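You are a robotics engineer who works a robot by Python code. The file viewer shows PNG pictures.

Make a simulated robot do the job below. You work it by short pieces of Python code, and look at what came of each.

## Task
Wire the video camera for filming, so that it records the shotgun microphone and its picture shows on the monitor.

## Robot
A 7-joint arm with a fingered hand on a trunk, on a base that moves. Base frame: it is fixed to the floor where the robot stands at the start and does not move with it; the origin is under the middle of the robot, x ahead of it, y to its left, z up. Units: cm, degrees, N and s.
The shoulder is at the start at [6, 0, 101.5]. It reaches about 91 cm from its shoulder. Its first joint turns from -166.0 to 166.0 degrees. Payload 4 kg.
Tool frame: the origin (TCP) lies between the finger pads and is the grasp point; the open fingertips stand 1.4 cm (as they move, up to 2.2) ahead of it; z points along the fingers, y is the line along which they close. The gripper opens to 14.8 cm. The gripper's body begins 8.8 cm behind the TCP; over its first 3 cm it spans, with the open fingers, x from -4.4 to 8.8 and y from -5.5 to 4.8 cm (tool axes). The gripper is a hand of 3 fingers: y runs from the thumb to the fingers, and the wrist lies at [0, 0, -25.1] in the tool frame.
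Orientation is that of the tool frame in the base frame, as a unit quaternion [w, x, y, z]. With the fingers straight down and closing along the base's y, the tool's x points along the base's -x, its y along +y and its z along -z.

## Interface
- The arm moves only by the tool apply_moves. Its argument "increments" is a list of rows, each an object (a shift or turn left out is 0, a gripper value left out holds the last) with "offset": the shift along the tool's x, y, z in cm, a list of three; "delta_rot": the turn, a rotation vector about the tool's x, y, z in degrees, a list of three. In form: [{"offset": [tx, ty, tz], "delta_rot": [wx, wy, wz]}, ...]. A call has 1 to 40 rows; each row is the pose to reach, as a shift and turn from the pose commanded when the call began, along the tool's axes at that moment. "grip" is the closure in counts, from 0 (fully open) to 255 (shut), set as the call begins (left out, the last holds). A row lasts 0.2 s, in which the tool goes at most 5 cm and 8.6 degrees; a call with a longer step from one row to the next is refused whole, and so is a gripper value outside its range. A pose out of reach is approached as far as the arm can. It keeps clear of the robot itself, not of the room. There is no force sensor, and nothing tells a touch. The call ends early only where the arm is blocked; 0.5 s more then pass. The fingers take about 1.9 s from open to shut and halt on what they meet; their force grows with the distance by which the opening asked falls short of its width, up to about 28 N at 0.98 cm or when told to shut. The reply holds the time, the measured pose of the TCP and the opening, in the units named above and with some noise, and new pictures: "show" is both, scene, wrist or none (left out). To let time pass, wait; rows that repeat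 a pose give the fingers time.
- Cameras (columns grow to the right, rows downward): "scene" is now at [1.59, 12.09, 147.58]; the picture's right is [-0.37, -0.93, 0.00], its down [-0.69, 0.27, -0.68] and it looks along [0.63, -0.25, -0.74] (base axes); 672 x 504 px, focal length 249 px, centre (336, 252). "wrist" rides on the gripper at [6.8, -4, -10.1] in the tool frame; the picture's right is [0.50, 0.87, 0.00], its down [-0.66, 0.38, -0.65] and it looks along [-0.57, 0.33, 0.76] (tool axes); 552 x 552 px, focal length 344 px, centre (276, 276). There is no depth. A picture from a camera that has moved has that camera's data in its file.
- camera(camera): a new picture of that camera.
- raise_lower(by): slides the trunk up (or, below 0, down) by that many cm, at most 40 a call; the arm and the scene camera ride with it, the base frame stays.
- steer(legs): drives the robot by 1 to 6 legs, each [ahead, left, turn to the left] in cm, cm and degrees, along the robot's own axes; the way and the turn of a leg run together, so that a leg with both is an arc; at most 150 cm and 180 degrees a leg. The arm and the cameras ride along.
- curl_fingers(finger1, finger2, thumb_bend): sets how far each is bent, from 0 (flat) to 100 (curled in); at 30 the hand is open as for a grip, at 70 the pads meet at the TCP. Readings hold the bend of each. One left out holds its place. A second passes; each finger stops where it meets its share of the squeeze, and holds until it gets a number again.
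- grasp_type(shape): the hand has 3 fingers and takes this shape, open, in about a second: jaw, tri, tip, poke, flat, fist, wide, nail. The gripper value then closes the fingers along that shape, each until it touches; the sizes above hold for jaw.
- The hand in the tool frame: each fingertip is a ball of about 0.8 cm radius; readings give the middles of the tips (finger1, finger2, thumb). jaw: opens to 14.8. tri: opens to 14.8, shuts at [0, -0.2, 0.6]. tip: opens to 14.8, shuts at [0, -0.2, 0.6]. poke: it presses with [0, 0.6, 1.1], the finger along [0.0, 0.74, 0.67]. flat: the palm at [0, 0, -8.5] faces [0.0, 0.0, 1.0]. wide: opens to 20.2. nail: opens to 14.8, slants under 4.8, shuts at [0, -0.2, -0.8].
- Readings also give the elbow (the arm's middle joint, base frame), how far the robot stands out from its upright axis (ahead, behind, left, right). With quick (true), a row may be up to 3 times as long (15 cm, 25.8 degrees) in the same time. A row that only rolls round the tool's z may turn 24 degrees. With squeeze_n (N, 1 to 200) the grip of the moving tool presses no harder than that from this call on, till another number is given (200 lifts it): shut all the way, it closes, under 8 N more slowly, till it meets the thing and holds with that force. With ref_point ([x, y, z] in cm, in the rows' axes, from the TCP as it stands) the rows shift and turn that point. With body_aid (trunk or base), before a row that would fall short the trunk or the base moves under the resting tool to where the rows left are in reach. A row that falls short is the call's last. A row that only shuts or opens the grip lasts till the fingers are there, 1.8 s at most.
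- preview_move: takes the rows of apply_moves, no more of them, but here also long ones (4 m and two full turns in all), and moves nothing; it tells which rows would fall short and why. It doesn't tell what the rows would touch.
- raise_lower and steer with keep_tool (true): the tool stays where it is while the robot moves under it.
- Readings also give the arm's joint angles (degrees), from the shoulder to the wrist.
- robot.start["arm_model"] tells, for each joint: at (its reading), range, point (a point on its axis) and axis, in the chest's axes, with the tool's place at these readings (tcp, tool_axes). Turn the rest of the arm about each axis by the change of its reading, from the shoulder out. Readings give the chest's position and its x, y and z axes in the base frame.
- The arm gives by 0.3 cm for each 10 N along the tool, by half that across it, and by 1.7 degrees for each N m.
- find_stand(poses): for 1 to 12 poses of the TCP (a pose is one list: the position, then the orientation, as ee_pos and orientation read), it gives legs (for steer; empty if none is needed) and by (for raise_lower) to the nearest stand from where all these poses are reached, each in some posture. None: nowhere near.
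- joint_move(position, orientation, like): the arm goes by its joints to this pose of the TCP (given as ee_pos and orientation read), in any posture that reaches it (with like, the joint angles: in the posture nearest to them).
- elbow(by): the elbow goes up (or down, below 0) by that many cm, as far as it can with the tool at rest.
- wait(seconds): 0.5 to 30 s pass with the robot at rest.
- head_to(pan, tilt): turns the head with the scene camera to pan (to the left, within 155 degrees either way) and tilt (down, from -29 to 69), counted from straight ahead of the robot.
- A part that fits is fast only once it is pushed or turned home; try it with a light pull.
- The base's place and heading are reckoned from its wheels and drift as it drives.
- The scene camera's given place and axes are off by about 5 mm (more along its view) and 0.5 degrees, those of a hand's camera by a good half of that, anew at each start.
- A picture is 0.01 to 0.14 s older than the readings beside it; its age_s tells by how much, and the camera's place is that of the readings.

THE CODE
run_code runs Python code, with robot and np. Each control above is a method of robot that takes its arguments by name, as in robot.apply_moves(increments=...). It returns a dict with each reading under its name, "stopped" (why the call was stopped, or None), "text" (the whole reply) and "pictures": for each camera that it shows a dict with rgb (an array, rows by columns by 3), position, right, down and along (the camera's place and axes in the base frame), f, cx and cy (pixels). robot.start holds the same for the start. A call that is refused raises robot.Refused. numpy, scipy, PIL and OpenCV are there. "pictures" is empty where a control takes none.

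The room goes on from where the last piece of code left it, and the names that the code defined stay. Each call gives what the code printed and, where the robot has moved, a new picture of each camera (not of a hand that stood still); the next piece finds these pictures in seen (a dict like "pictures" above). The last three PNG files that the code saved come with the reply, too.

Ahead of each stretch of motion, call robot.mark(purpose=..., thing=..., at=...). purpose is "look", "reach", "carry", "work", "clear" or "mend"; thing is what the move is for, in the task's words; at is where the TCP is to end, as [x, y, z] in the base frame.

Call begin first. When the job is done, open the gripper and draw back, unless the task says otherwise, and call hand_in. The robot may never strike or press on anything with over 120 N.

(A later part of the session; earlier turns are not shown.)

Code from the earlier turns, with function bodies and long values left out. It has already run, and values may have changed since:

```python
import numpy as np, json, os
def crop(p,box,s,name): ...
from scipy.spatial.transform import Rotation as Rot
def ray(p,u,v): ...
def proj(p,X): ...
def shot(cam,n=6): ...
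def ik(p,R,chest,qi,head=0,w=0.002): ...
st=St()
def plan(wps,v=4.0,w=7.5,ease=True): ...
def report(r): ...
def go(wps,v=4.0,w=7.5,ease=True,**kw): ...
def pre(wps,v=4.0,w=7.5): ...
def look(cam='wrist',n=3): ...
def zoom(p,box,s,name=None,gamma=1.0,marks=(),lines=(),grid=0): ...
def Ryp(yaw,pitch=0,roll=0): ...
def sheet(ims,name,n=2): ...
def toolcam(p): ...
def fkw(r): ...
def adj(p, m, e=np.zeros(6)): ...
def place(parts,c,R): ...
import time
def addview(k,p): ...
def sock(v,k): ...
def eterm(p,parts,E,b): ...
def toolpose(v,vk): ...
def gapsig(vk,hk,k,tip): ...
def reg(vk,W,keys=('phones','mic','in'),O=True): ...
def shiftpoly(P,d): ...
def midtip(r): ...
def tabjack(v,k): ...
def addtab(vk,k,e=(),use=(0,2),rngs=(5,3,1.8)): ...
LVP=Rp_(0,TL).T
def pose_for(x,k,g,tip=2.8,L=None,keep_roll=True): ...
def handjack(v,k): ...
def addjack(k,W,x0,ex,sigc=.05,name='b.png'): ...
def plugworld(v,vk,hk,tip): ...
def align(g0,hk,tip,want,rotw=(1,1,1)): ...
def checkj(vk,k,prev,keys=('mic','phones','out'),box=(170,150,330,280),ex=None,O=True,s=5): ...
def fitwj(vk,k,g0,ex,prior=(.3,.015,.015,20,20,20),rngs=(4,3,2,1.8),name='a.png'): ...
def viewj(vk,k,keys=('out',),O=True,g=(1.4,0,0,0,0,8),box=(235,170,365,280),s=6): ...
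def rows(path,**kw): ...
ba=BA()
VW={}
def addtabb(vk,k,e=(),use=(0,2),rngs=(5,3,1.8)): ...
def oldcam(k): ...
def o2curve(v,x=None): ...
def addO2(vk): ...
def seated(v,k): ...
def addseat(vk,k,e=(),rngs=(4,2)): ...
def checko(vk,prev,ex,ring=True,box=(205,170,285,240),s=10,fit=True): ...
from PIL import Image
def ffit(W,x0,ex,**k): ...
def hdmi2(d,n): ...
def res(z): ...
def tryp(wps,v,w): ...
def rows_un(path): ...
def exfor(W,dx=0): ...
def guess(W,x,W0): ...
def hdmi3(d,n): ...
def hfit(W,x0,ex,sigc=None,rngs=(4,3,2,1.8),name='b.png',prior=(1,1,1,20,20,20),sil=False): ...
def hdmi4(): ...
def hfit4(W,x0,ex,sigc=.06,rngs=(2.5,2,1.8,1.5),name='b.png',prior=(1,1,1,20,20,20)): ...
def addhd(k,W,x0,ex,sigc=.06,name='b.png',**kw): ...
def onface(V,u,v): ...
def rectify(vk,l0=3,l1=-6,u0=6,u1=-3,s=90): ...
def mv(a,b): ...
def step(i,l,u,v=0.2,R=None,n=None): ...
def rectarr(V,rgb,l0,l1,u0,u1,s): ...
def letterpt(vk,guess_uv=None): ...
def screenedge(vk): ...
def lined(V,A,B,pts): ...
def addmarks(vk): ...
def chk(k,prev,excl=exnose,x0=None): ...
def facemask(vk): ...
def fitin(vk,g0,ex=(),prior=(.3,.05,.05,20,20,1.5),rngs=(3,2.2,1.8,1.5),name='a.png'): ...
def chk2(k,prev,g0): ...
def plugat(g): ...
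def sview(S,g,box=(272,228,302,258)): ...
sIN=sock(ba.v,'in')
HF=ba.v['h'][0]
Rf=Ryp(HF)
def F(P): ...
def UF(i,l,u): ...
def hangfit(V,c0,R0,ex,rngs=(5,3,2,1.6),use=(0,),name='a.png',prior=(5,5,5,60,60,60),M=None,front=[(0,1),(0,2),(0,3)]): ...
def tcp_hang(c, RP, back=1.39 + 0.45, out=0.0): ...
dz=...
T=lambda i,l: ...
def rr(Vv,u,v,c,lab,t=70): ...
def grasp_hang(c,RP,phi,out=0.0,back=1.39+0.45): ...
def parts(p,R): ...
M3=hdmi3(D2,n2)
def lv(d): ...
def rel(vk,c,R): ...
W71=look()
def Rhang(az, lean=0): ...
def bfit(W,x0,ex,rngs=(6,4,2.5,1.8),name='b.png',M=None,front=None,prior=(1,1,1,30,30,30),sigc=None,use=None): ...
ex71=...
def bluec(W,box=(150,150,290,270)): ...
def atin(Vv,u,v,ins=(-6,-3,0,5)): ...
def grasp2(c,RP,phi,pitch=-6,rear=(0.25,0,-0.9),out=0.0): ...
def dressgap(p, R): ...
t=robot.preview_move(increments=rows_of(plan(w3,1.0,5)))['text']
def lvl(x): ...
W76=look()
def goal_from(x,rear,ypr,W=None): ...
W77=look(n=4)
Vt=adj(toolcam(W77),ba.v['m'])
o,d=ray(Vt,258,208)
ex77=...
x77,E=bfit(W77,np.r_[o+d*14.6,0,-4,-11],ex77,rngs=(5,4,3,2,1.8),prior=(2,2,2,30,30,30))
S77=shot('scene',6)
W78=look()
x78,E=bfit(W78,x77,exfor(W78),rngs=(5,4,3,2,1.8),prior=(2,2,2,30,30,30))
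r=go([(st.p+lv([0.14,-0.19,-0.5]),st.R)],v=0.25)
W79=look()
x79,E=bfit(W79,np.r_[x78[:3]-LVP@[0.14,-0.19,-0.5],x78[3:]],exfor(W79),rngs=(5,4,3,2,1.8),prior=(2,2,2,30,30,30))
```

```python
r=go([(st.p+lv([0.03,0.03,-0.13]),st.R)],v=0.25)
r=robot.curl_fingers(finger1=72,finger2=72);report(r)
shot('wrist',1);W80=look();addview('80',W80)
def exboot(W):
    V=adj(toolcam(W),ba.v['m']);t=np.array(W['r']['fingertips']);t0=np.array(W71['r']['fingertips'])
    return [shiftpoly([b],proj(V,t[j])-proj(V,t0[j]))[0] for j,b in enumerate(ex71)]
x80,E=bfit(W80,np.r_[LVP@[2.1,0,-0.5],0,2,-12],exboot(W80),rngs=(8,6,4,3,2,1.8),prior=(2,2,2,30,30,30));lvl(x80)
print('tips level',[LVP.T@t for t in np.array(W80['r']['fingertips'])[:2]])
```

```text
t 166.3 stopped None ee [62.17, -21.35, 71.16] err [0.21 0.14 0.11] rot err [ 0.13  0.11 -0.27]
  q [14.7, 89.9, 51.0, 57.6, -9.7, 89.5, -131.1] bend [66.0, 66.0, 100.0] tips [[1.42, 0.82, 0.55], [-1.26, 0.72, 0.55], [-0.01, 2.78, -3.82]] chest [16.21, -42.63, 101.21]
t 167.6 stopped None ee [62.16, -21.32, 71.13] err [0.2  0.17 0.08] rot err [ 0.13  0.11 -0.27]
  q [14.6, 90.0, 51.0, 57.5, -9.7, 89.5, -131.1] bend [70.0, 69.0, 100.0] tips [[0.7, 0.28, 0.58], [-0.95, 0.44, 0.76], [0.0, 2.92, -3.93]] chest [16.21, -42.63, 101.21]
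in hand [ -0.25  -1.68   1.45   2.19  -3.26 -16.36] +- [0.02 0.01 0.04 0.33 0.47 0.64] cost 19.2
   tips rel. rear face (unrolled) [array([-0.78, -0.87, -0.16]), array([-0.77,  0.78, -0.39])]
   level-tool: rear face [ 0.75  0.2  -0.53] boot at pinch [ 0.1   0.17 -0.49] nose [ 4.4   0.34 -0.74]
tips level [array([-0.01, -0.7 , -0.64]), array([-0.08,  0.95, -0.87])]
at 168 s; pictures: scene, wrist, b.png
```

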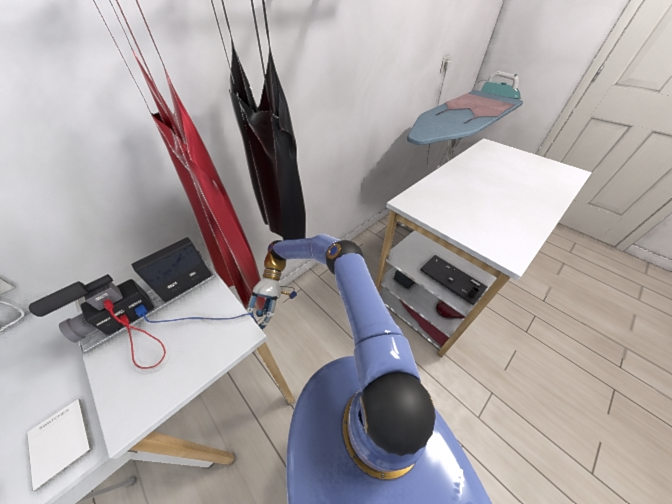

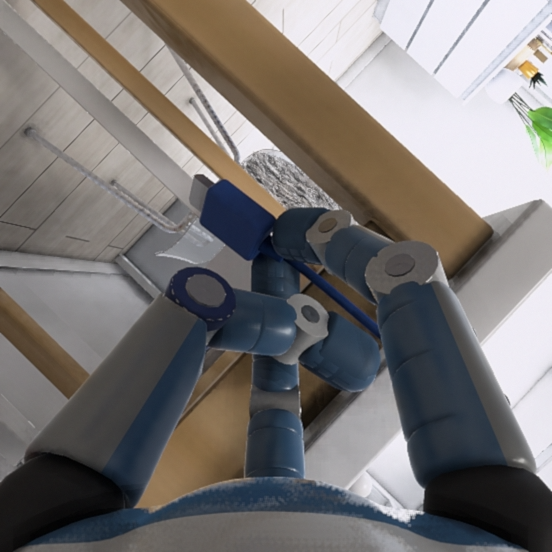

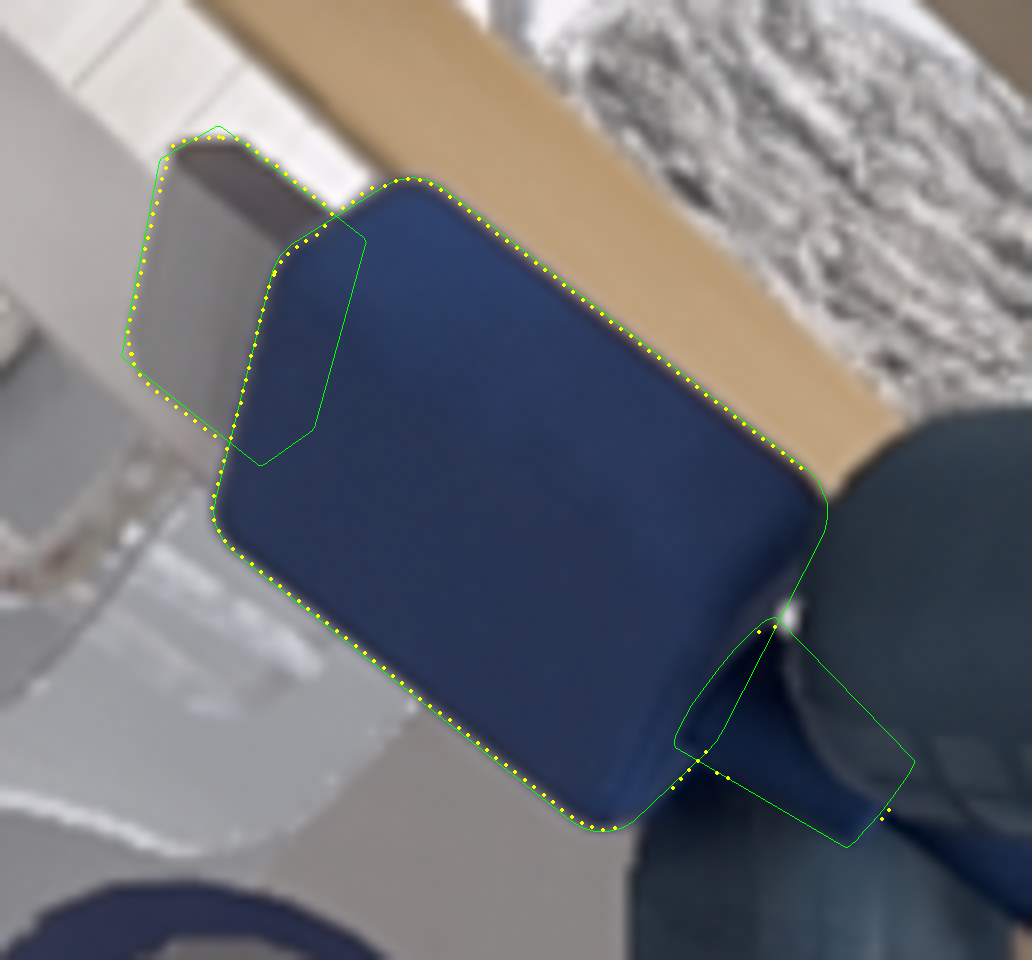

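```python
def hand_for(x,head,pitch,roll=0): return Ryp(head,pitch,roll)@(LVP@Ryp(*x[3:])).T
Rw=st.R@LVP@Ryp(*x80[3:]);print('plug now',Rot.from_matrix(Rw).as_euler('ZYX',degrees=True)*[1,-1,1],Rf.T@Rw[:,0],Rf.T@Rw[:,2])
def dressgap(p,R):
    Q=np.array([F(p+R@np.array(v[:3])).tolist()+[v[3]] for v in[(-4.2,2.4,-4.2,1.1),(4.2,2.4,-4.2,1.1),(7.2,-4.1,-10.6,1.7),(0,0,-11,4.6),(0,0,-14,4.0),(0,0,-17,3.5),(0,0,-21,3.6),(0,0,-25.1,4.4)]])
    D=np.array([(-6.9,-14.5),(-5.2,-16),(-3.5,-17.3),(-1.7,-18.8),(0,-20),(-5.5,-12),(-3,-11.7),(0,-11.5),(-3,-35),(-4,-38),(-1,-32)])
    return (np.linalg.norm(Q[:,None,:2]-D[None],axis=2).min(1)-Q[:,3]).round(1)
pF,RF=pose_for(x80,'in',[-2.5,0,0.1,0,0,0],tip=2.27,keep_roll=False)
w4=[(UF(-20.8,-9.3,-11.6),hand_for(x80,336,-84)),(UF(-23,-11.3,-6),hand_for(x80,335,-58)),(UF(-22.5,-10.5,0),hand_for(x80,338,-28)),(UF(-18,-6,2.5),hand_for(x80,350,-4))]
w5=[(UF(-11,-1.2,1.5),hand_for(x80,374,0)),(pF,RF)]
qi=np.array(st.r['joint angles']);ch2=np.array(st.r['chest position'])
for p,R in plan(w4+w5,3.5,14):
    q,e=ik(p,R,ch2,qi);qi=q;pr=parts(p,R);print(F(p),'kn2',pr['kn2'],'wrist',pr['wrist'],dressgap(p,R).min(),q.round(0))
pre(w4+w5,2,6)
```

```text
plug now [ 57.05 -83.91  73.06] [ 0.09  0.06 -0.99] [ 0.79 -0.62  0.03]
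[-20.31  -8.47 -12.27] kn2 [-15.1, -8.1, -7.6] wrist [-9.6, -27.0, 0.9] 4.4 [  19.   85.   50.   67.   -9.   82. -127.]
[-21.53  -9.96  -9.75] kn2 [-16.8, -9.1, -4.6] wrist [-13.5, -26.7, 7.1] 6.9 [  25.   73.   50.   84.  -12.   69. -122.]
[-22.65 -10.98  -6.89] kn2 [-18.8, -9.3, -1.3] wrist [-17.8, -24.7, 13.6] 9.2 [  29.   60.   51.   99.  -15.   56. -119.]
[-22.85 -11.06  -4.18] kn2 [-19.9, -8.4, 1.6] wrist [-21.4, -21.1, 18.8] 10.7 [  30.   48.   53.  110.  -19.   46. -116.]
[-22.63 -10.7   -1.53] kn2 [-20.7, -7.0, 4.1] wrist [-24.8, -16.9, 22.7] 12.1 [  27.   36.   53.  118.  -22.   36. -110.]
[-21.58  -9.58   0.51] kn2 [-20.8, -5.0, 5.8] wrist [-27.5, -12.4, 24.8] 13.0 [  21.   26.   49.  123.  -29.   28. -103.]
[-19.4   -7.4    1.72] kn2 [-19.9, -2.2, 6.4] wrist [-29.0, -8.0, 24.9] 13.4 [  6.  21.  40. 126. -44.  21. -90.]
[-17.02  -5.33   2.36] kn2 [-18.7, 0.1, 6.5] wrist [-29.1, -5.4, 24.4] 13.3 [ -5.  20.  31. 126. -62.  17. -77.]
[-14.3   -3.46   1.97] kn2 [-16.9, 1.6, 6.0] wrist [-26.8, -5.4, 23.7] 10.5 [ -3.  25.  34. 121. -64.  15. -86.]
[-11.58  -1.6    1.58] kn2 [-15.1, 3.0, 5.5] wrist [-24.2, -5.4, 23.0] 7.0 [  0.  31.  39. 116. -64.  15. -98.]
[-8.52 -0.65  0.9 ] kn2 [-12.6, 3.6, 4.8] wrist [-20.7, -5.8, 22.2] 3.7 [   5.   39.   45.  109.  -62.   19. -111.]
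[-6.94 -0.3   0.52] kn2 [-11.2, 3.7, 4.4] wrist [-18.8, -6.1, 21.8] 1.8 [   6.   43.   49.  104.  -60.   22. -118.]
every row is in reach
fingertips at the last pose, as now bent (base frame): [[71.4, -10.7, 84.2], [70.8, -9.3, 84.4], [67.4, -12.3, 86.9]]
at 168 s; pictures: scene, wrist
```

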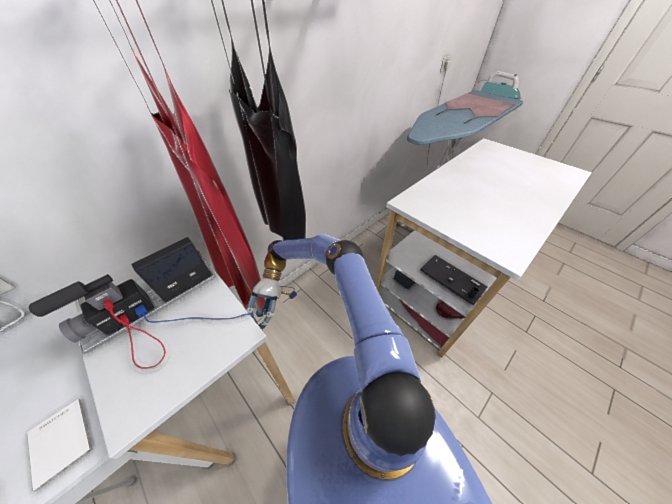

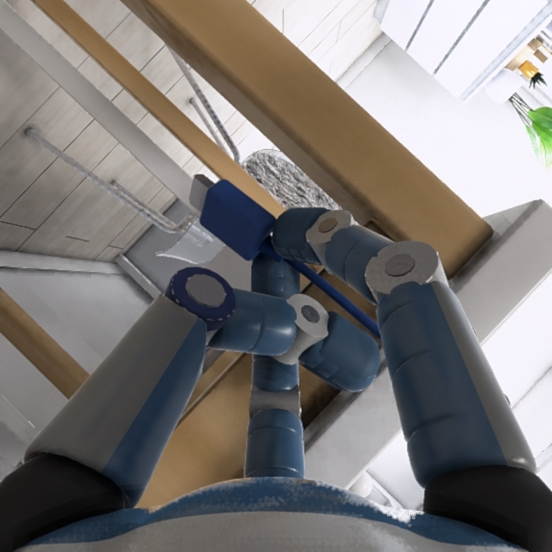

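```python
robot.mark(purpose='carry',thing='video cable plug to the monitor IN socket',at=[float(x) for x in pF])
w4=[(UF(-20.6,-9.3,-11.8),hand_for(x80,341,-86)),(UF(-22.6,-11.2,-6),hand_for(x80,338,-58)),(UF(-22.3,-10.3,0),hand_for(x80,340,-28)),(UF(-18.5,-5.8,2.2),hand_for(x80,352,-5)),(UF(-13.3,-0.8,1.0),hand_for(x80,374,0))]
r=go(w4,v=2.0,w=6)
shot('wrist',1);W81=look();addview('81',W81);S81=shot('scene',4)
x81,E=bfit(W81,np.r_[x80[:3]+midtip(W81['r'])-midtip(W80['r']),x80[3:]],exboot(W81),rngs=(8,6,4,3,2,1.8),prior=(2,2,2,30,30,30));lvl(x81)
crop(S81,(120,210,330,380),5.5,'a.png')
```

```text
t 172.3 stopped None ee [65.47, -13.04, 85.36] err [0.08 0.06 0.1 ] rot err [ 0.2   0.02 -0.43]
  q [-3.7, 27.7, 33.5, 119.7, -65.4, 10.5, -94.9] bend [70.0, 69.0, 100.0] tips [[0.77, 0.38, 0.69], [-0.76, 0.66, 0.7], [0.0, 2.93, -3.84]] chest [16.21, -42.62, 101.21]
in hand [ -0.21  -1.65   1.41   1.3   -1.51 -15.12] +- [0.02 0.01 0.04 0.33 0.49 0.66] cost 31.2
   tips rel. rear face (unrolled) [array([-0.77, -0.93, -0.27]), array([-0.98,  0.6 , -0.4 ])]
   level-tool: rear face [ 0.7   0.18 -0.54] boot at pinch [ 0.05  0.16 -0.52] nose [ 4.36  0.26 -0.64]
at 172 s; pictures: scene, wrist, b.png, a.png
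```

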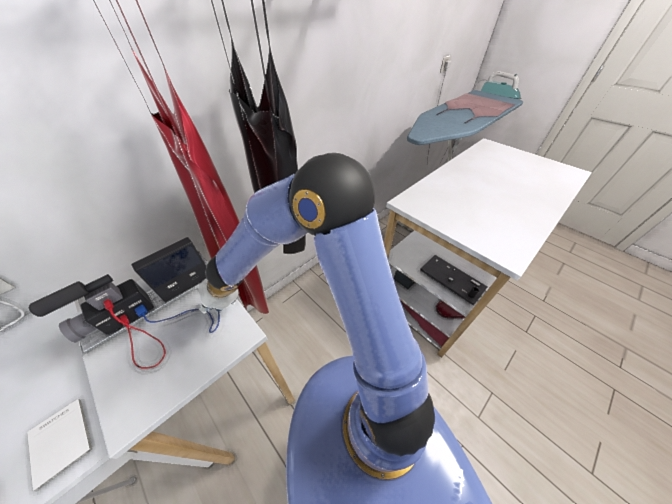

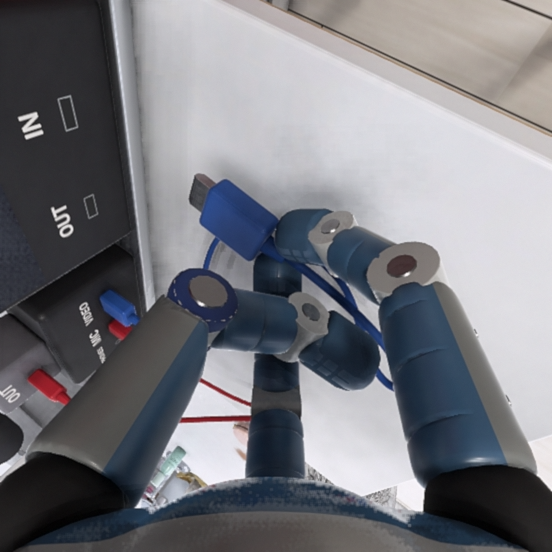

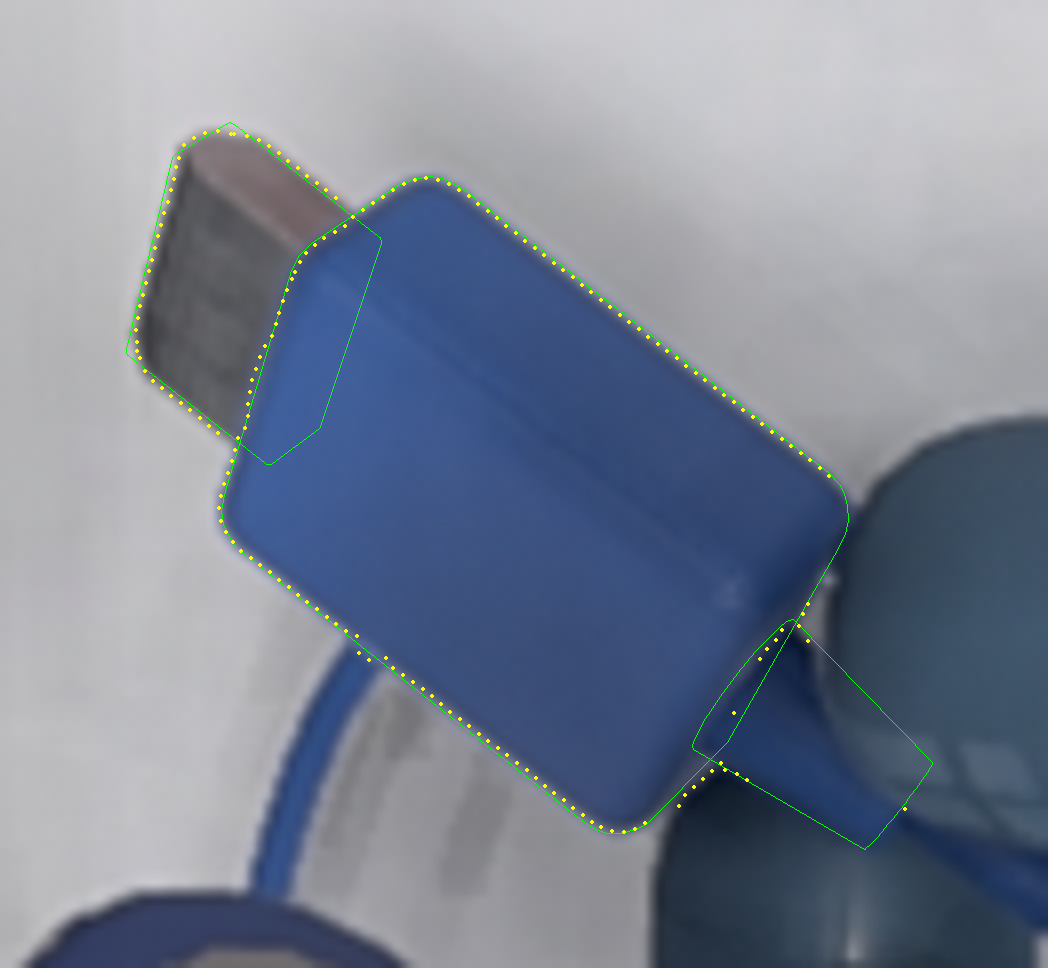

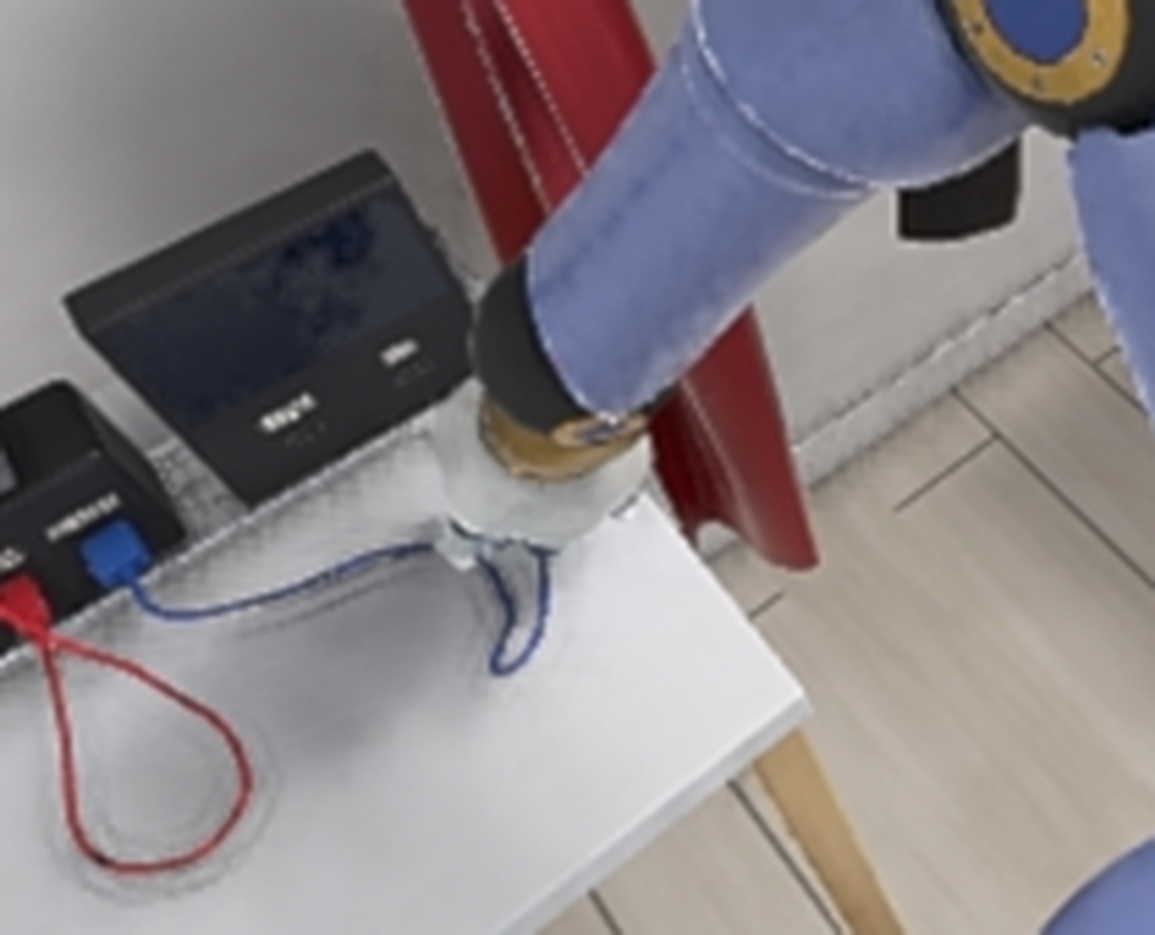

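```python
import inspect
S=shot('scene',3);Wn=shot('wrist',2)
Image.fromarray(np.asarray(S['rgb']).astype('uint8')).resize((1344,1008),Image.BICUBIC).save('a.png')
Image.fromarray(np.asarray(Wn['rgb']).astype('uint8')).resize((1104,1104),Image.BICUBIC).save('b.png')
print(x81)
for g in ([-4,0,0.3,0,0,0],[-2.5,0,0.1,0,0,0],[0,0,0,0,0,0],[0.9,0,0,0,0,0]):
    p,R=pose_for(x81,'in',g,tip=2.27,keep_roll=False)
    print(g[0],F(p),parts(p,R),dressgap(p,R))
print(parts(st.p,st.R),dressgap(st.p,st.R))
```

```text
[ -0.21  -1.65   1.41   1.3   -1.51 -15.12]
-4 [-8.38 -0.29  0.76] {'kn1': [-12.9, -5.5, 2.2], 'kn2': [-12.6, 3.7, 4.7], 'cam': [-9.5, -9.7, 9.4], 'wrist': [-19.6, -5.9, 22.5]} [15.5  8.8  2.8  7.5  8.5  9.6 10.5 10.9]
-2.5 [-6.88 -0.29  0.56] {'kn1': [-11.4, -5.5, 2.0], 'kn2': [-11.2, 3.7, 4.5], 'cam': [-8.0, -9.7, 9.2], 'wrist': [-18.1, -5.9, 22.3]} [15.   7.8  1.5  6.6  7.5  8.5  9.2  9.6]
0 [-4.38 -0.29  0.46] {'kn1': [-8.9, -5.5, 1.9], 'kn2': [-8.6, 3.7, 4.4], 'cam': [-5.5, -9.7, 9.1], 'wrist': [-15.6, -5.9, 22.2]} [14.3  6.6  0.1  5.4  6.   6.7  7.2  7.4]
0.9 [-3.48 -0.29  0.46] {'kn1': [-8.0, -5.5, 1.9], 'kn2': [-7.8, 3.7, 4.4], 'cam': [-4.6, -9.7, 9.1], 'wrist': [-14.7, -5.9, 22.2]} [14.2  6.2  0.3  5.1  5.6  6.2  6.6  6.6]
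{'kn1': [-18.6, -5.2, 2.2], 'kn2': [-17.0, 3.7, 4.9], 'cam': [-16.2, -10.0, 9.4], 'wrist': [-25.9, -5.0, 22.3]} [17.8 13.5  8.6 11.7 13.3 14.8 16.2 16.8]
at 172 s; pictures: a.png, b.png
```

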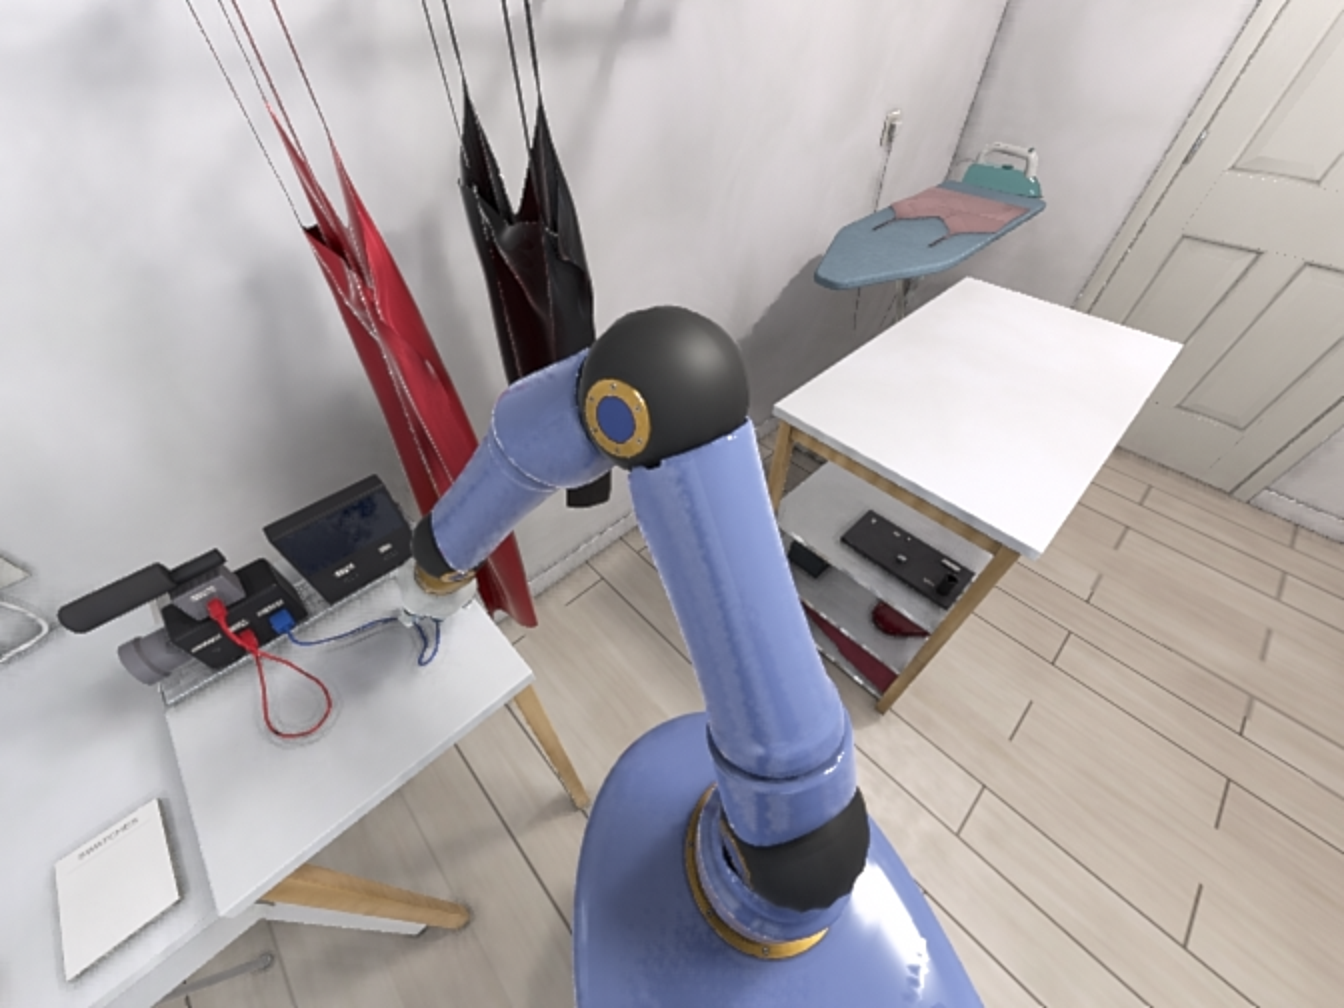

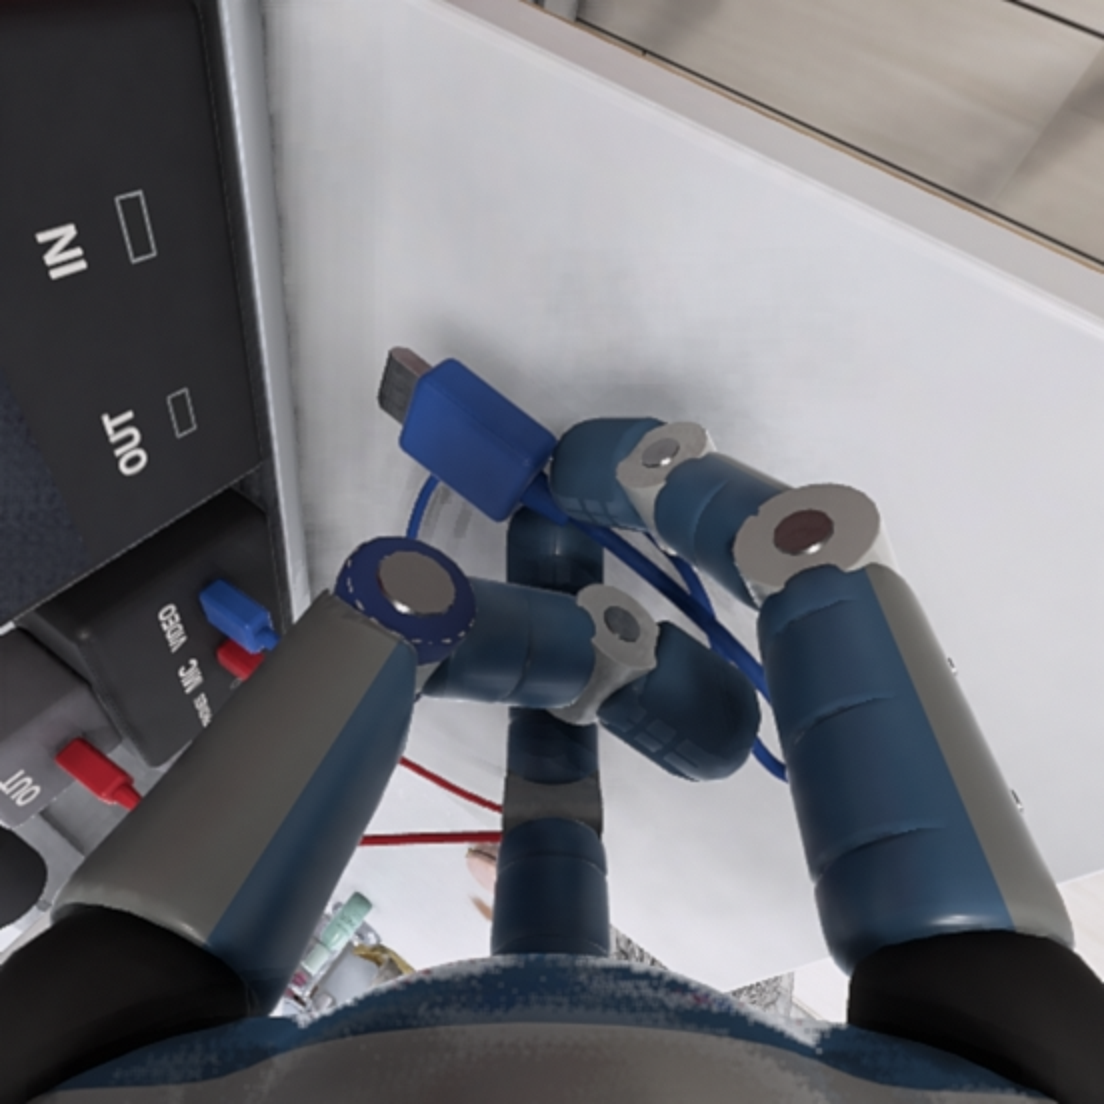

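```python
ba.par('b3',np.zeros(3),[.6,.6,.4])
def cam(v,k):
    c=adj(VW[k],v['m'],v['e'+k])
    if k.isdigit() and int(k)>=81:
        b=v['b3'];Rz=Ryp(b[2]);o=np.array([70.,-10,0])
        c=dict(c,position=o+Rz@(c['position']-o)+[b[0],b[1],0],right=Rz@c['right'],down=Rz@c['down'],along=Rz@c['along'])
    return c
def fixdeps():
    T=[]
    for n,d,f in ba.terms:
        d=list(d)
        if any(k[0]=='e' and k[1:].isdigit() and int(k[1:])>=81 for k in d) and 'b3' not in d: d.append('b3')
        T.append((n,d,f))
    ba.terms=T
W82=look()
reg('82',W82,('in','mout'));fixdeps()
import time;t=time.time();print(ba.solve(),time.time()-t,ba.v['b3'],ba.v['e82'])
print(addmarks('82'));fixdeps();print(ba.solve(),ba.v['b3'],ba.v['e82'],np.sqrt(np.diag(ba.C))[ba.idx['b3']:ba.idx['b3']+3])
rectify('82',8,-6,6,-3,70).save('a.png')
```

```text
in [ 67.95 113.58] [73.8  0.  -0.5]
  mout [ 90.74 206.86] [53.6  0.  -0.5]
Traceback (most recent call last):
  File "code167", line 17, in <module>
    import time;t=time.time();print(ba.solve(),time.time()-t,ba.v['b3'],ba.v['e82'])
                                    ~~~~~~~~^^
  File "code23", line 10, in _solve
    r=f(s.v);J=np.zeros((len(r),o));cost+=r@r
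  File "code71", line 14, in <lambda>
    ba.terms.append((f'j{k}{vk}',['m','e'+vk,'D','eb',k,'zt'],lambda v,E=E:eterm(cam(v,vk),tabplug(v,k),E,v['eb'][0])))
                                                                                           ~~~~~~~^^^^^
  File "code22", line 74, in tabplug
    def tabplug(v,k): return place(hdmi(v['D']),np.array([v[k][0],v[k][1],v['zt'][0]+v['D'][2]/2]),Ryp(v[k][2],v[k][3]))
                                                                                                               ~~~~^^^
IndexError: index 3 is out of bounds for axis 0 with size 3
at 172 s; pictures: none, as the robot has not moved
```

```python
print([t[0] for t in ba.terms if 'b3' in t[1]])
ba.terms=[(n,[k for k in d if k!='b3'],f) for n,d,f in ba.terms if not n.startswith('jb3')]
del ba.v['b3'];del ba.pr['b3']
ba.par('bo',np.zeros(3),[.6,.6,.4])
def cam(v,k):
    c=adj(VW[k],v['m'],v['e'+k])
    if k.isdigit() and int(k)>=81:
        b=v['bo'];Rz=Ryp(b[2]);o=np.array([70.,-10,0])
        c=dict(c,position=o+Rz@(c['position']-o)+[b[0],b[1],0],right=Rz@c['right'],down=Rz@c['down'],along=Rz@c['along'])
    return c
def fixdeps():
    T=[]
    for n,d,f in ba.terms:
        d=list(d)
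        if any(k[0]=='e' and k[1:].isdigit() and int(k[1:])>=81 for k in d) and 'bo' not in d: d.append('bo')
        T.append((n,d,f))
    ba.terms=T
fixdeps()
import time;t=time.time();print(ba.solve(),time.time()-t,ba.v['bo'],ba.v['e82'])
print(addmarks('82'));fixdeps();print(ba.solve(),ba.v['bo'],ba.v['e82'],np.sqrt(np.diag(ba.C))[ba.idx['bo']:ba.idx['bo']+3])
print(sock(ba.v,'in'),ba.v['h'],sIN,HF)
rectify('82',8,-6,6,-3,70).save('a.png')
```

```text
['jb352', 'cv82in', 'cv82mout']
14450.310928716808 25.077590465545654 [-0.39 -0.28 -0.46] [ 0.36 -0.35  0.4   0.14  0.23  0.15]
(array([ 31.01, 125.51]), 0, 0)
Traceback (most recent call last):
  File "code168", line 20, in <module>
    print(addmarks('82'));fixdeps();print(ba.solve(),ba.v['bo'],ba.v['e82'],np.sqrt(np.diag(ba.C))[ba.idx['bo']:ba.idx['bo']+3])
                                          ~~~~~~~~^^
  File "code23", line 10, in _solve
    r=f(s.v);J=np.zeros((len(r),o));cost+=r@r
  File "code119", line 33, in f
    return np.r_[(proj(V,s0+v['Lt'][0]*l+v['Lt'][1]*up)-u)/.15,rob(lined(V,c,c+6*l,e1))/.25*np.sqrt(3/len(e1)),rob(lined(V,c,c+3*up,e2))/.25*np.sqrt(2/len(e2))]
                                                                   ~~~~~^^^^^^^^^^^^^^
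  File "code119", line 28, in lined
    a,b=proj(V,A),proj(V,B);t=(b-a)/np.linalg.norm(b-a);return (pts-a)@[t[1],-t[0]]
                                                                ~~~^~
ValueError: operands could not be broadcast together with shapes (0,) (2,)
at 172 s; pictures: none, as the robot has not moved
```

```python
ba.terms=[t for t in ba.terms if t[0]!='mk82']
cs=[(n,round(float((f(ba.v)**2).sum()),1)) for n,d,f in ba.terms]
print(sorted(cs,key=lambda t:-t[1])[:25]);print(len(cs))
print({k:round(float((((ba.v[k]-m)/sg)**2).sum()),1) for k,(m,sg) in ba.pr.items() if (((ba.v[k]-m)/sg)**2).sum()>10})
print(LVP);print(ba.v['m'],ba.v['h'],sock(ba.v,'in'),sIN,HF)
```

```text
[('dz', 5103.2), ('jb148', 544.4), ('svideo48', 239.8), ('jr138', 221.7), ('jb150', 178.1), ('svideo44', 177.3), ('svideo43', 157.1), ('mk59', 150.8), ('mk60', 139.9), ('jb149', 131.8), ('svideo47', 130.3), ('svideo42', 126.5), ('svideo45', 124.8), ('svideo46', 121.4), ('mk61', 117.3), ('svideo41', 116.9), ('mk63', 83.8), ('cv59mout', 83.7), ('cv60in', 67.0), ('p62', 61.6), ('mk64', 58.0), ('mk62', 57.9), ('p63', 53.3), ('p60', 52.1), ('p64', 52.0)]
48
{'m': 106.1, 'in': 78.6, 'mout': 28.9, 'out': 35.5, 'rs': 11.2, 'D': 402.6, 'J': 167.8, 'video': 364.4, 'zt': 1245.7, 'r1': 165.0, 'e37': 52.2, 'e38': 252.4, 'O2': 14.5, 'sv': 242.9, 'e41': 89.7, 'e42': 71.5, 'e43': 56.8, 'e44': 40.3, 'e45': 115.3, 'e46': 87.0, 'e47': 83.9, 'e48': 47.8, 'e49': 860.7, 'e50': 837.3, 'e59': 25.2, 'e62': 13.6, 'e64': 10.3, 'e65': 11.9, 'e66': 16.4, 'e67': 16.5, 'e82': 47.9}
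[[ 0.   -1.    0.  ]
 [-0.91  0.   -0.42]
 [ 0.42  0.   -0.91]]
[-0.01 -0.18  0.09  0.03 -0.01 -0.3 ] [22.14] [77.79 -6.9  82.65] [77.43 -7.4  84.26] 21.90746465674677
at 172 s; pictures: none, as the robot has not moved
```

```python
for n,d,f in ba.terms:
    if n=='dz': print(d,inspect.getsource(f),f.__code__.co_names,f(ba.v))
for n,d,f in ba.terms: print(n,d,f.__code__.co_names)
```

```text
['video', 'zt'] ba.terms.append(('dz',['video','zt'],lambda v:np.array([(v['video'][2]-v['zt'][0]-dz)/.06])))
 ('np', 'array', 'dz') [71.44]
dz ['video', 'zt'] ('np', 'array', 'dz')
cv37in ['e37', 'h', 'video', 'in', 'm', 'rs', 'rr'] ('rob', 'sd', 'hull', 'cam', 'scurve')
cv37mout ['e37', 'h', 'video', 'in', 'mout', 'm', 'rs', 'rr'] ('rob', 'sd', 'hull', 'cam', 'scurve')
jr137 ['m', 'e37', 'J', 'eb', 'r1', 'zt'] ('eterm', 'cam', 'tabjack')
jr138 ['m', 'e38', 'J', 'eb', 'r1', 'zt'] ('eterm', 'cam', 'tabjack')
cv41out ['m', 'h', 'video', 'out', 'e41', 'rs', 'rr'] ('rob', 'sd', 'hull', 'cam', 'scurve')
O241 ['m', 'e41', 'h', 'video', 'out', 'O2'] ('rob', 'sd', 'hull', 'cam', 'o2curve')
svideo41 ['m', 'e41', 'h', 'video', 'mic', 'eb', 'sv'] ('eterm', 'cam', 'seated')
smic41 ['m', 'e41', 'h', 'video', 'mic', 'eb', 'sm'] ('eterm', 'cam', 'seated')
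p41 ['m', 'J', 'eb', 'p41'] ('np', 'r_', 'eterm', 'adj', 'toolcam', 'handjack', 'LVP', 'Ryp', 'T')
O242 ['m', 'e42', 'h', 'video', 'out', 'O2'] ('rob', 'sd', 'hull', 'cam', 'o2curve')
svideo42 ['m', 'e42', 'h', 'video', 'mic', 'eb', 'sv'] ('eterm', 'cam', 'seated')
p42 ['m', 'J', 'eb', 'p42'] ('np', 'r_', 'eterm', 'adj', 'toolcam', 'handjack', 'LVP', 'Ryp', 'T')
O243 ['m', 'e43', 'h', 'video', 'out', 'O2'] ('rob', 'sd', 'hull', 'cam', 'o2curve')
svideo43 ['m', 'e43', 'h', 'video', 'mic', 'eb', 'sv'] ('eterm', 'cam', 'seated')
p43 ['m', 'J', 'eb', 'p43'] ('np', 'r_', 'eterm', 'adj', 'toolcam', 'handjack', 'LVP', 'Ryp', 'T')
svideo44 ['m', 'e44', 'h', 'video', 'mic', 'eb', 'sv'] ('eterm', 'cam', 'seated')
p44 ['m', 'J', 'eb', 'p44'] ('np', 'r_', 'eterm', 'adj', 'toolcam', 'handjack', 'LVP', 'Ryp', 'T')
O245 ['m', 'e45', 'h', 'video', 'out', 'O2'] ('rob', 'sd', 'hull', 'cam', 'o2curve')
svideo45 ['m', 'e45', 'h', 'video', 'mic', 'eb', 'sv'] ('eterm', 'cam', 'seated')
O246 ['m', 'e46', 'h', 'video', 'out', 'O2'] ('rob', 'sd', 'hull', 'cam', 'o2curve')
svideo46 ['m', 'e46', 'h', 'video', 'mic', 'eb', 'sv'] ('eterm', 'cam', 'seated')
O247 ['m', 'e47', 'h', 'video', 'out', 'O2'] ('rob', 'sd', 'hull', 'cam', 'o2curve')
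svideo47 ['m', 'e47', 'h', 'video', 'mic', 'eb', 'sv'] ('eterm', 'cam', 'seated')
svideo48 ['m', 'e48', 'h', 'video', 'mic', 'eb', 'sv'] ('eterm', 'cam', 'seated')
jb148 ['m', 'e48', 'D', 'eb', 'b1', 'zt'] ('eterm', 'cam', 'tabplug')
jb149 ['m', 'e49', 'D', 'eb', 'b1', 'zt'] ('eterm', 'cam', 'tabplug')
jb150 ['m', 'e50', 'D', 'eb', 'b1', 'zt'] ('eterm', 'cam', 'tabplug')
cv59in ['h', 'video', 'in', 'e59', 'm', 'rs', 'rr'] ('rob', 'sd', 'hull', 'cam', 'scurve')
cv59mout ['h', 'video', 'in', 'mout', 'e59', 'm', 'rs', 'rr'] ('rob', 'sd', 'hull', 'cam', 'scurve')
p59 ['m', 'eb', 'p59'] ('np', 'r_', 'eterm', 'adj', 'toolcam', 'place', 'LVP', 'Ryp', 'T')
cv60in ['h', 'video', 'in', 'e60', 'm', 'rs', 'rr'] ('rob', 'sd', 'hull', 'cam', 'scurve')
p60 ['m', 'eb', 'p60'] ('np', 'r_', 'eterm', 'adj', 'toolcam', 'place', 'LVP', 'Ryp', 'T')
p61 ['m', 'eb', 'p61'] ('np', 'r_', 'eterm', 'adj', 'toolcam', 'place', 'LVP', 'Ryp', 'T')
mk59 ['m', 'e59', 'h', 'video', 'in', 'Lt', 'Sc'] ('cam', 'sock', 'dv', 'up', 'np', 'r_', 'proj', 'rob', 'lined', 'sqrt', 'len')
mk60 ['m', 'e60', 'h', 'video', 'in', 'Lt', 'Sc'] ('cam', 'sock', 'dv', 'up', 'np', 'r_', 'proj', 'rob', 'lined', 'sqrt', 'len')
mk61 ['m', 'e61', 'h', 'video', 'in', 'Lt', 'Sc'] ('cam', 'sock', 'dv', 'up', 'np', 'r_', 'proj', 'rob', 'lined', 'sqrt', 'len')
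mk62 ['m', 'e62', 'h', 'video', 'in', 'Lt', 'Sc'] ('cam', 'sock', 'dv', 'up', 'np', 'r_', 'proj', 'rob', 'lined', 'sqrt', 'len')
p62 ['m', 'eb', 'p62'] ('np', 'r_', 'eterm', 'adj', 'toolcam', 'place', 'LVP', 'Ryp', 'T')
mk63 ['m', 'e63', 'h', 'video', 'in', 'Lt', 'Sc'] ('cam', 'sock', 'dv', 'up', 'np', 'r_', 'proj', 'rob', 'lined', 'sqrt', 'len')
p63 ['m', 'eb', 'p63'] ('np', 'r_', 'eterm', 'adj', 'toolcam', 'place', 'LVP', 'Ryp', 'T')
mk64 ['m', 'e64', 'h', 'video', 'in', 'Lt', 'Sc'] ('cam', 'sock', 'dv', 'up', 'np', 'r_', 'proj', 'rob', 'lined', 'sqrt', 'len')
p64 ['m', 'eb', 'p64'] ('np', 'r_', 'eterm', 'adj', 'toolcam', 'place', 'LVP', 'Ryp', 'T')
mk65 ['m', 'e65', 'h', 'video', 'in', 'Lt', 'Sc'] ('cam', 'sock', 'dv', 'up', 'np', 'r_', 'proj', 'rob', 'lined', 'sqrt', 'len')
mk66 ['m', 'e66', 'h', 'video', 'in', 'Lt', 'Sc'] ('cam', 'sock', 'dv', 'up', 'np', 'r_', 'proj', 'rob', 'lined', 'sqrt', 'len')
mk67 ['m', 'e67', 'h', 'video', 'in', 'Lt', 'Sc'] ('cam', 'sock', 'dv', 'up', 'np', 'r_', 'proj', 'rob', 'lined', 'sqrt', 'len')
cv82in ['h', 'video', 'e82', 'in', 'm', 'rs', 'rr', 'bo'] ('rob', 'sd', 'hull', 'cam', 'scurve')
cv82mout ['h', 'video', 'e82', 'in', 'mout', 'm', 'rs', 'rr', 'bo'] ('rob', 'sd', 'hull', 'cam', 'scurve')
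at 172 s; pictures: none, as the robot has not moved
```

```python
import linecache
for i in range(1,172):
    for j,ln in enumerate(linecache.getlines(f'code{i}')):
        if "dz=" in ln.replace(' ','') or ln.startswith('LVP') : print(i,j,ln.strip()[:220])
print(dz,ba.pr['zt'],ba.pr['video'])
```

```text
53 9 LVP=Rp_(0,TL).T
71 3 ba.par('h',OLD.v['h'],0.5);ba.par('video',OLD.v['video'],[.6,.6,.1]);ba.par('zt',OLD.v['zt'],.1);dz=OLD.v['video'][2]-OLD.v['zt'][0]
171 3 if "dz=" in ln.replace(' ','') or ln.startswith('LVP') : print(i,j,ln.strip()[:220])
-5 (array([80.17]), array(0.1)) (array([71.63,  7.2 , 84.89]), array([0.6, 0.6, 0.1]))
at 172 s; pictures: none, as the robot has not moved
```

```python
DZ0=float(ba.pr['video'][0][2]-ba.pr['zt'][0][0]);print(DZ0)
ba.terms=[t for t in ba.terms if t[0]!='dz']+[('dz',['video','zt'],lambda v:np.array([(v['video'][2]-v['zt'][0]-DZ0)/.06]))]
t=time.time();print(ba.solve(15),time.time()-t)
cs=[(n,round(float((f(ba.v)**2).sum()),1)) for n,d,f in ba.terms]
print(sorted(cs,key=lambda t:-t[1])[:10])
print({k:round(float((((ba.v[k]-m)/sg)**2).sum()),1) for k,(m,sg) in ba.pr.items() if (((ba.v[k]-m)/sg)**2).sum()>10})
print(ba.v['m'],ba.v['h'],sock(ba.v,'in'),sIN,HF,ba.v['bo'],ba.v['e82'])
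```

```text
4.723008897166281
1799.7687076297213 26.265893936157227
[('mk59', 163.0), ('mk60', 139.2), ('mk61', 115.7), ('mk63', 85.1), ('cv59mout', 81.0), ('cv60in', 76.2), ('p62', 61.8), ('mk64', 59.6), ('mk62', 57.9), ('p63', 53.6)]
{'D': 17.7, 'J': 17.9}
[ 0.03  0.11 -0.34 -0.16 -0.08 -0.2 ] [21.88] [77.43 -7.41 84.31] [77.43 -7.4  84.26] 21.90746465674677 [0.01 0.02 0.03] [ 0.01  0.    0.   -0.04 -0.04 -0.01]
at 172 s; pictures: none, as the robot has not moved
```

```python
pI,RI=pose_for(x81,'in',[-2.0,0,0.12,0,0,0],tip=2.27,keep_roll=False)
pH,_=pose_for(x81,'in',[0.9,0,0,0,0,0],tip=2.27,keep_roll=False)
robot.mark(purpose='carry',thing='blue video cable plug into the monitor IN socket',at=[float(a) for a in pH])
go([(pI,RI)],v=1.2)
shot('wrist',1);W83=look();S=shot('scene',3)
reg('83',W83,('in','mout'))
x83,E=bfit(W83,x81,exboot(W83))
print(st.r['fingertips'])
```

```text
t 174.1 stopped None ee [71.75, -10.11, 85.17] err [ 0.13 -0.05  0.28] rot err [ 0.27  0.05 -0.21]
  q [7.4, 45.0, 50.6, 101.4, -56.7, 25.8, -123.9] bend [70.0, 69.0, 100.0] tips [[0.7, 0.46, 0.65], [-0.82, 0.49, 0.76], [0.0, 2.93, -3.84]] chest [16.21, -42.63, 101.21]
  in [170.43 155.  ] [44.7 -2.5  1.5]
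  mout [156.61 242.38] [22.  -1.5  1. ]
in hand [ -0.16  -1.65   1.45   0.21  -2.3  -13.26] +- [0.02 0.01 0.04 0.34 0.49 0.68] cost 35.3
   tips rel. rear face (unrolled) [array([-0.86, -0.85, -0.26]), array([-0.83,  0.67, -0.37])]
[[0.7, 0.46, 0.65], [-0.82, 0.49, 0.76], [0.0, 2.93, -3.84]]
at 174 s; pictures: scene, wrist, b.png
```

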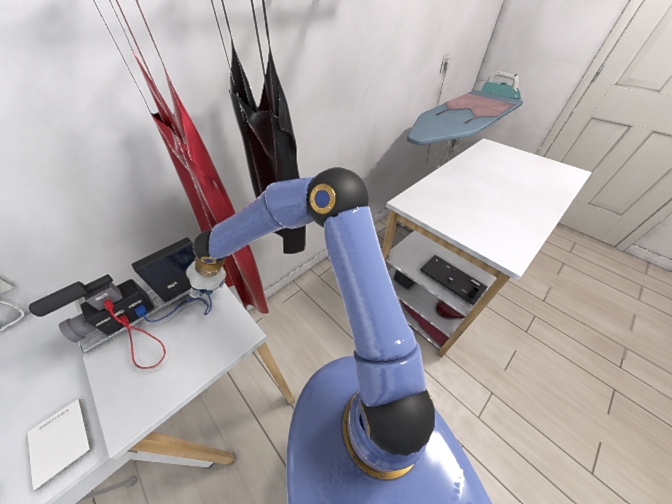

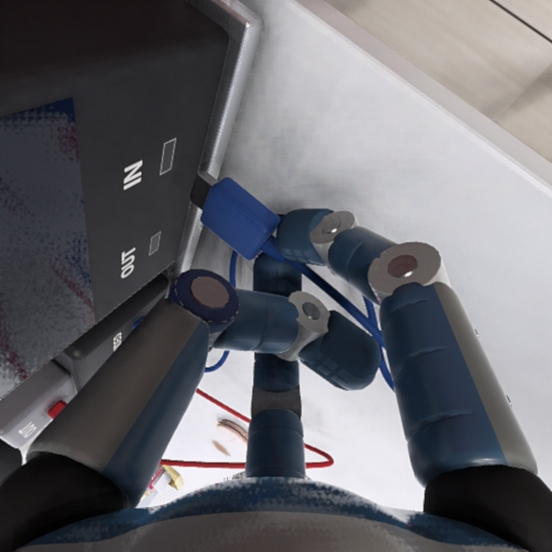

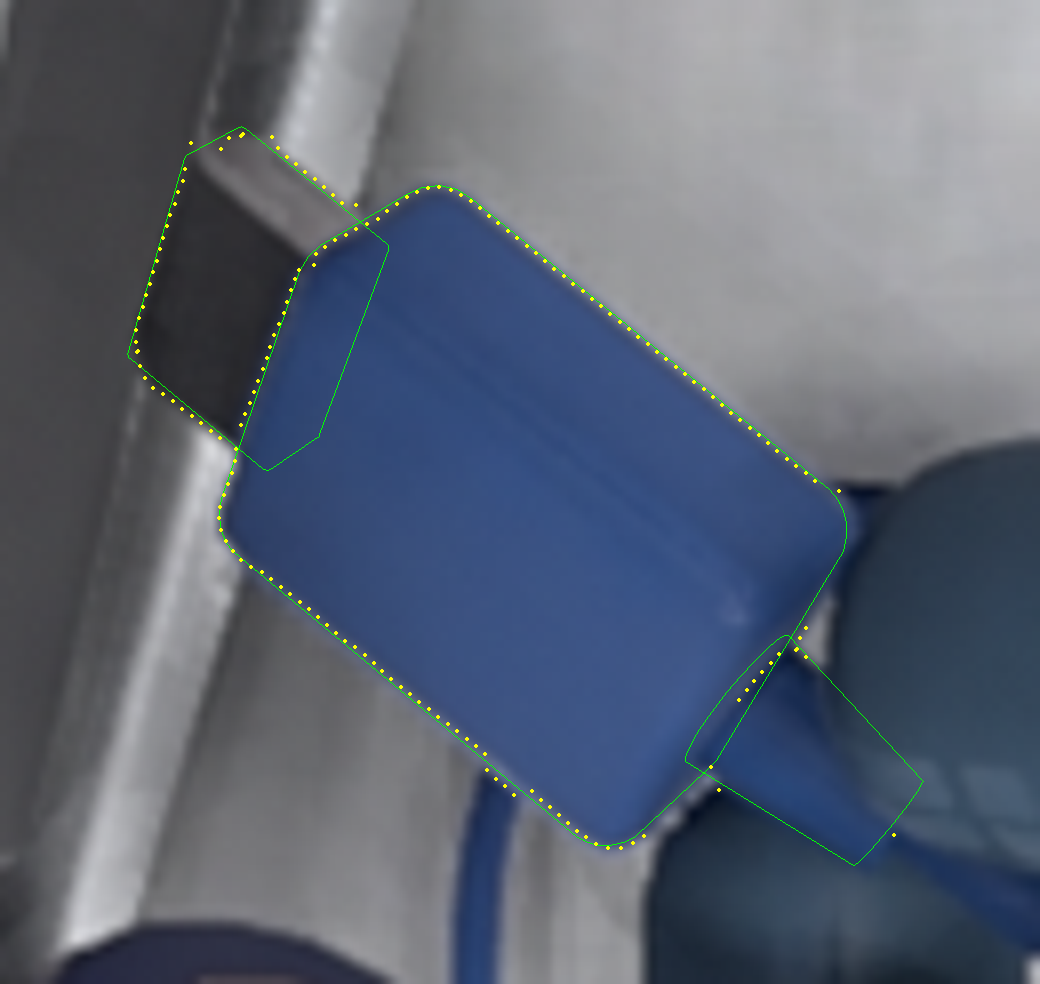

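```python
def addb(k,W,x,E,sigc=.08):
    ba.par(k,x,[1,1,1,20,20,20]);tp=np.array(W['r']['fingertips'][:2]).mean(0)
    def f(v):
        xx=v[k];a=(LVP@Ryp(*xx[3:]))[:,0];d=tp-xx[:3];d=d-a*(a@d)
        return np.r_[eterm(adj(toolcam(W),v['m']),place(M3,xx[:3],LVP@Ryp(*xx[3:])),E,v['eb'][0]),d[0]/sigc]
    ba.terms=[t for t in ba.terms if t[0]!=k]+[(k,['m','eb',k],f)]
addb('p83',W83,x83,E);fixdeps();print(ba.solve(4))
print(addmarks('83'));fixdeps();print(ba.solve(4),ba.v['bo'],ba.v['e83'],ba.v['p83'])
g=gapsig('83','p83','in',2.27)
print([(n,round(float((f(ba.v)**2).sum()),1)) for n,d,f in ba.terms[-6:]])
print('fk-cmd',Ryp(HF).T@(fkw(W83['r'])[0]-st.p),'ee-cmd',Ryp(HF).T@(np.array(W83['r']['ee_pos'])-st.p),'ba-cmd',Ryp(HF).T@(toolpose(ba.v,'83')[0]-st.p))
rectify('83',8,-6,8,-3,70).save('a.png')
```

```text
1903.8568343190268
(array([132.89, 174.88]), 26, 8)
2090.0205729323616 [ 0.02 -0.09  0.03] [ 0.07 -0.03 -0.02 -0.12 -0.04  0.07] [ -0.14  -1.65   1.43   0.24  -2.42 -13.49]
tip rel. socket (in, left, up | yaw, pitch, roll) [-1.87 -0.24  0.48 -0.97 -1.21  1.9 ] +- [0.03 0.05 0.05 0.43 0.42 0.68]
[('cv82mout', 7.2), ('dz', 0.1), ('cv83in', 5.5), ('cv83mout', 24.7), ('p83', 71.5), ('mk83', 182.1)]
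fk-cmd [ 0.04 -0.49  0.28] ee-cmd [ 0.1  -0.1   0.28] ba-cmd [ 0.12 -0.17  0.47]
at 174 s; pictures: a.png
```

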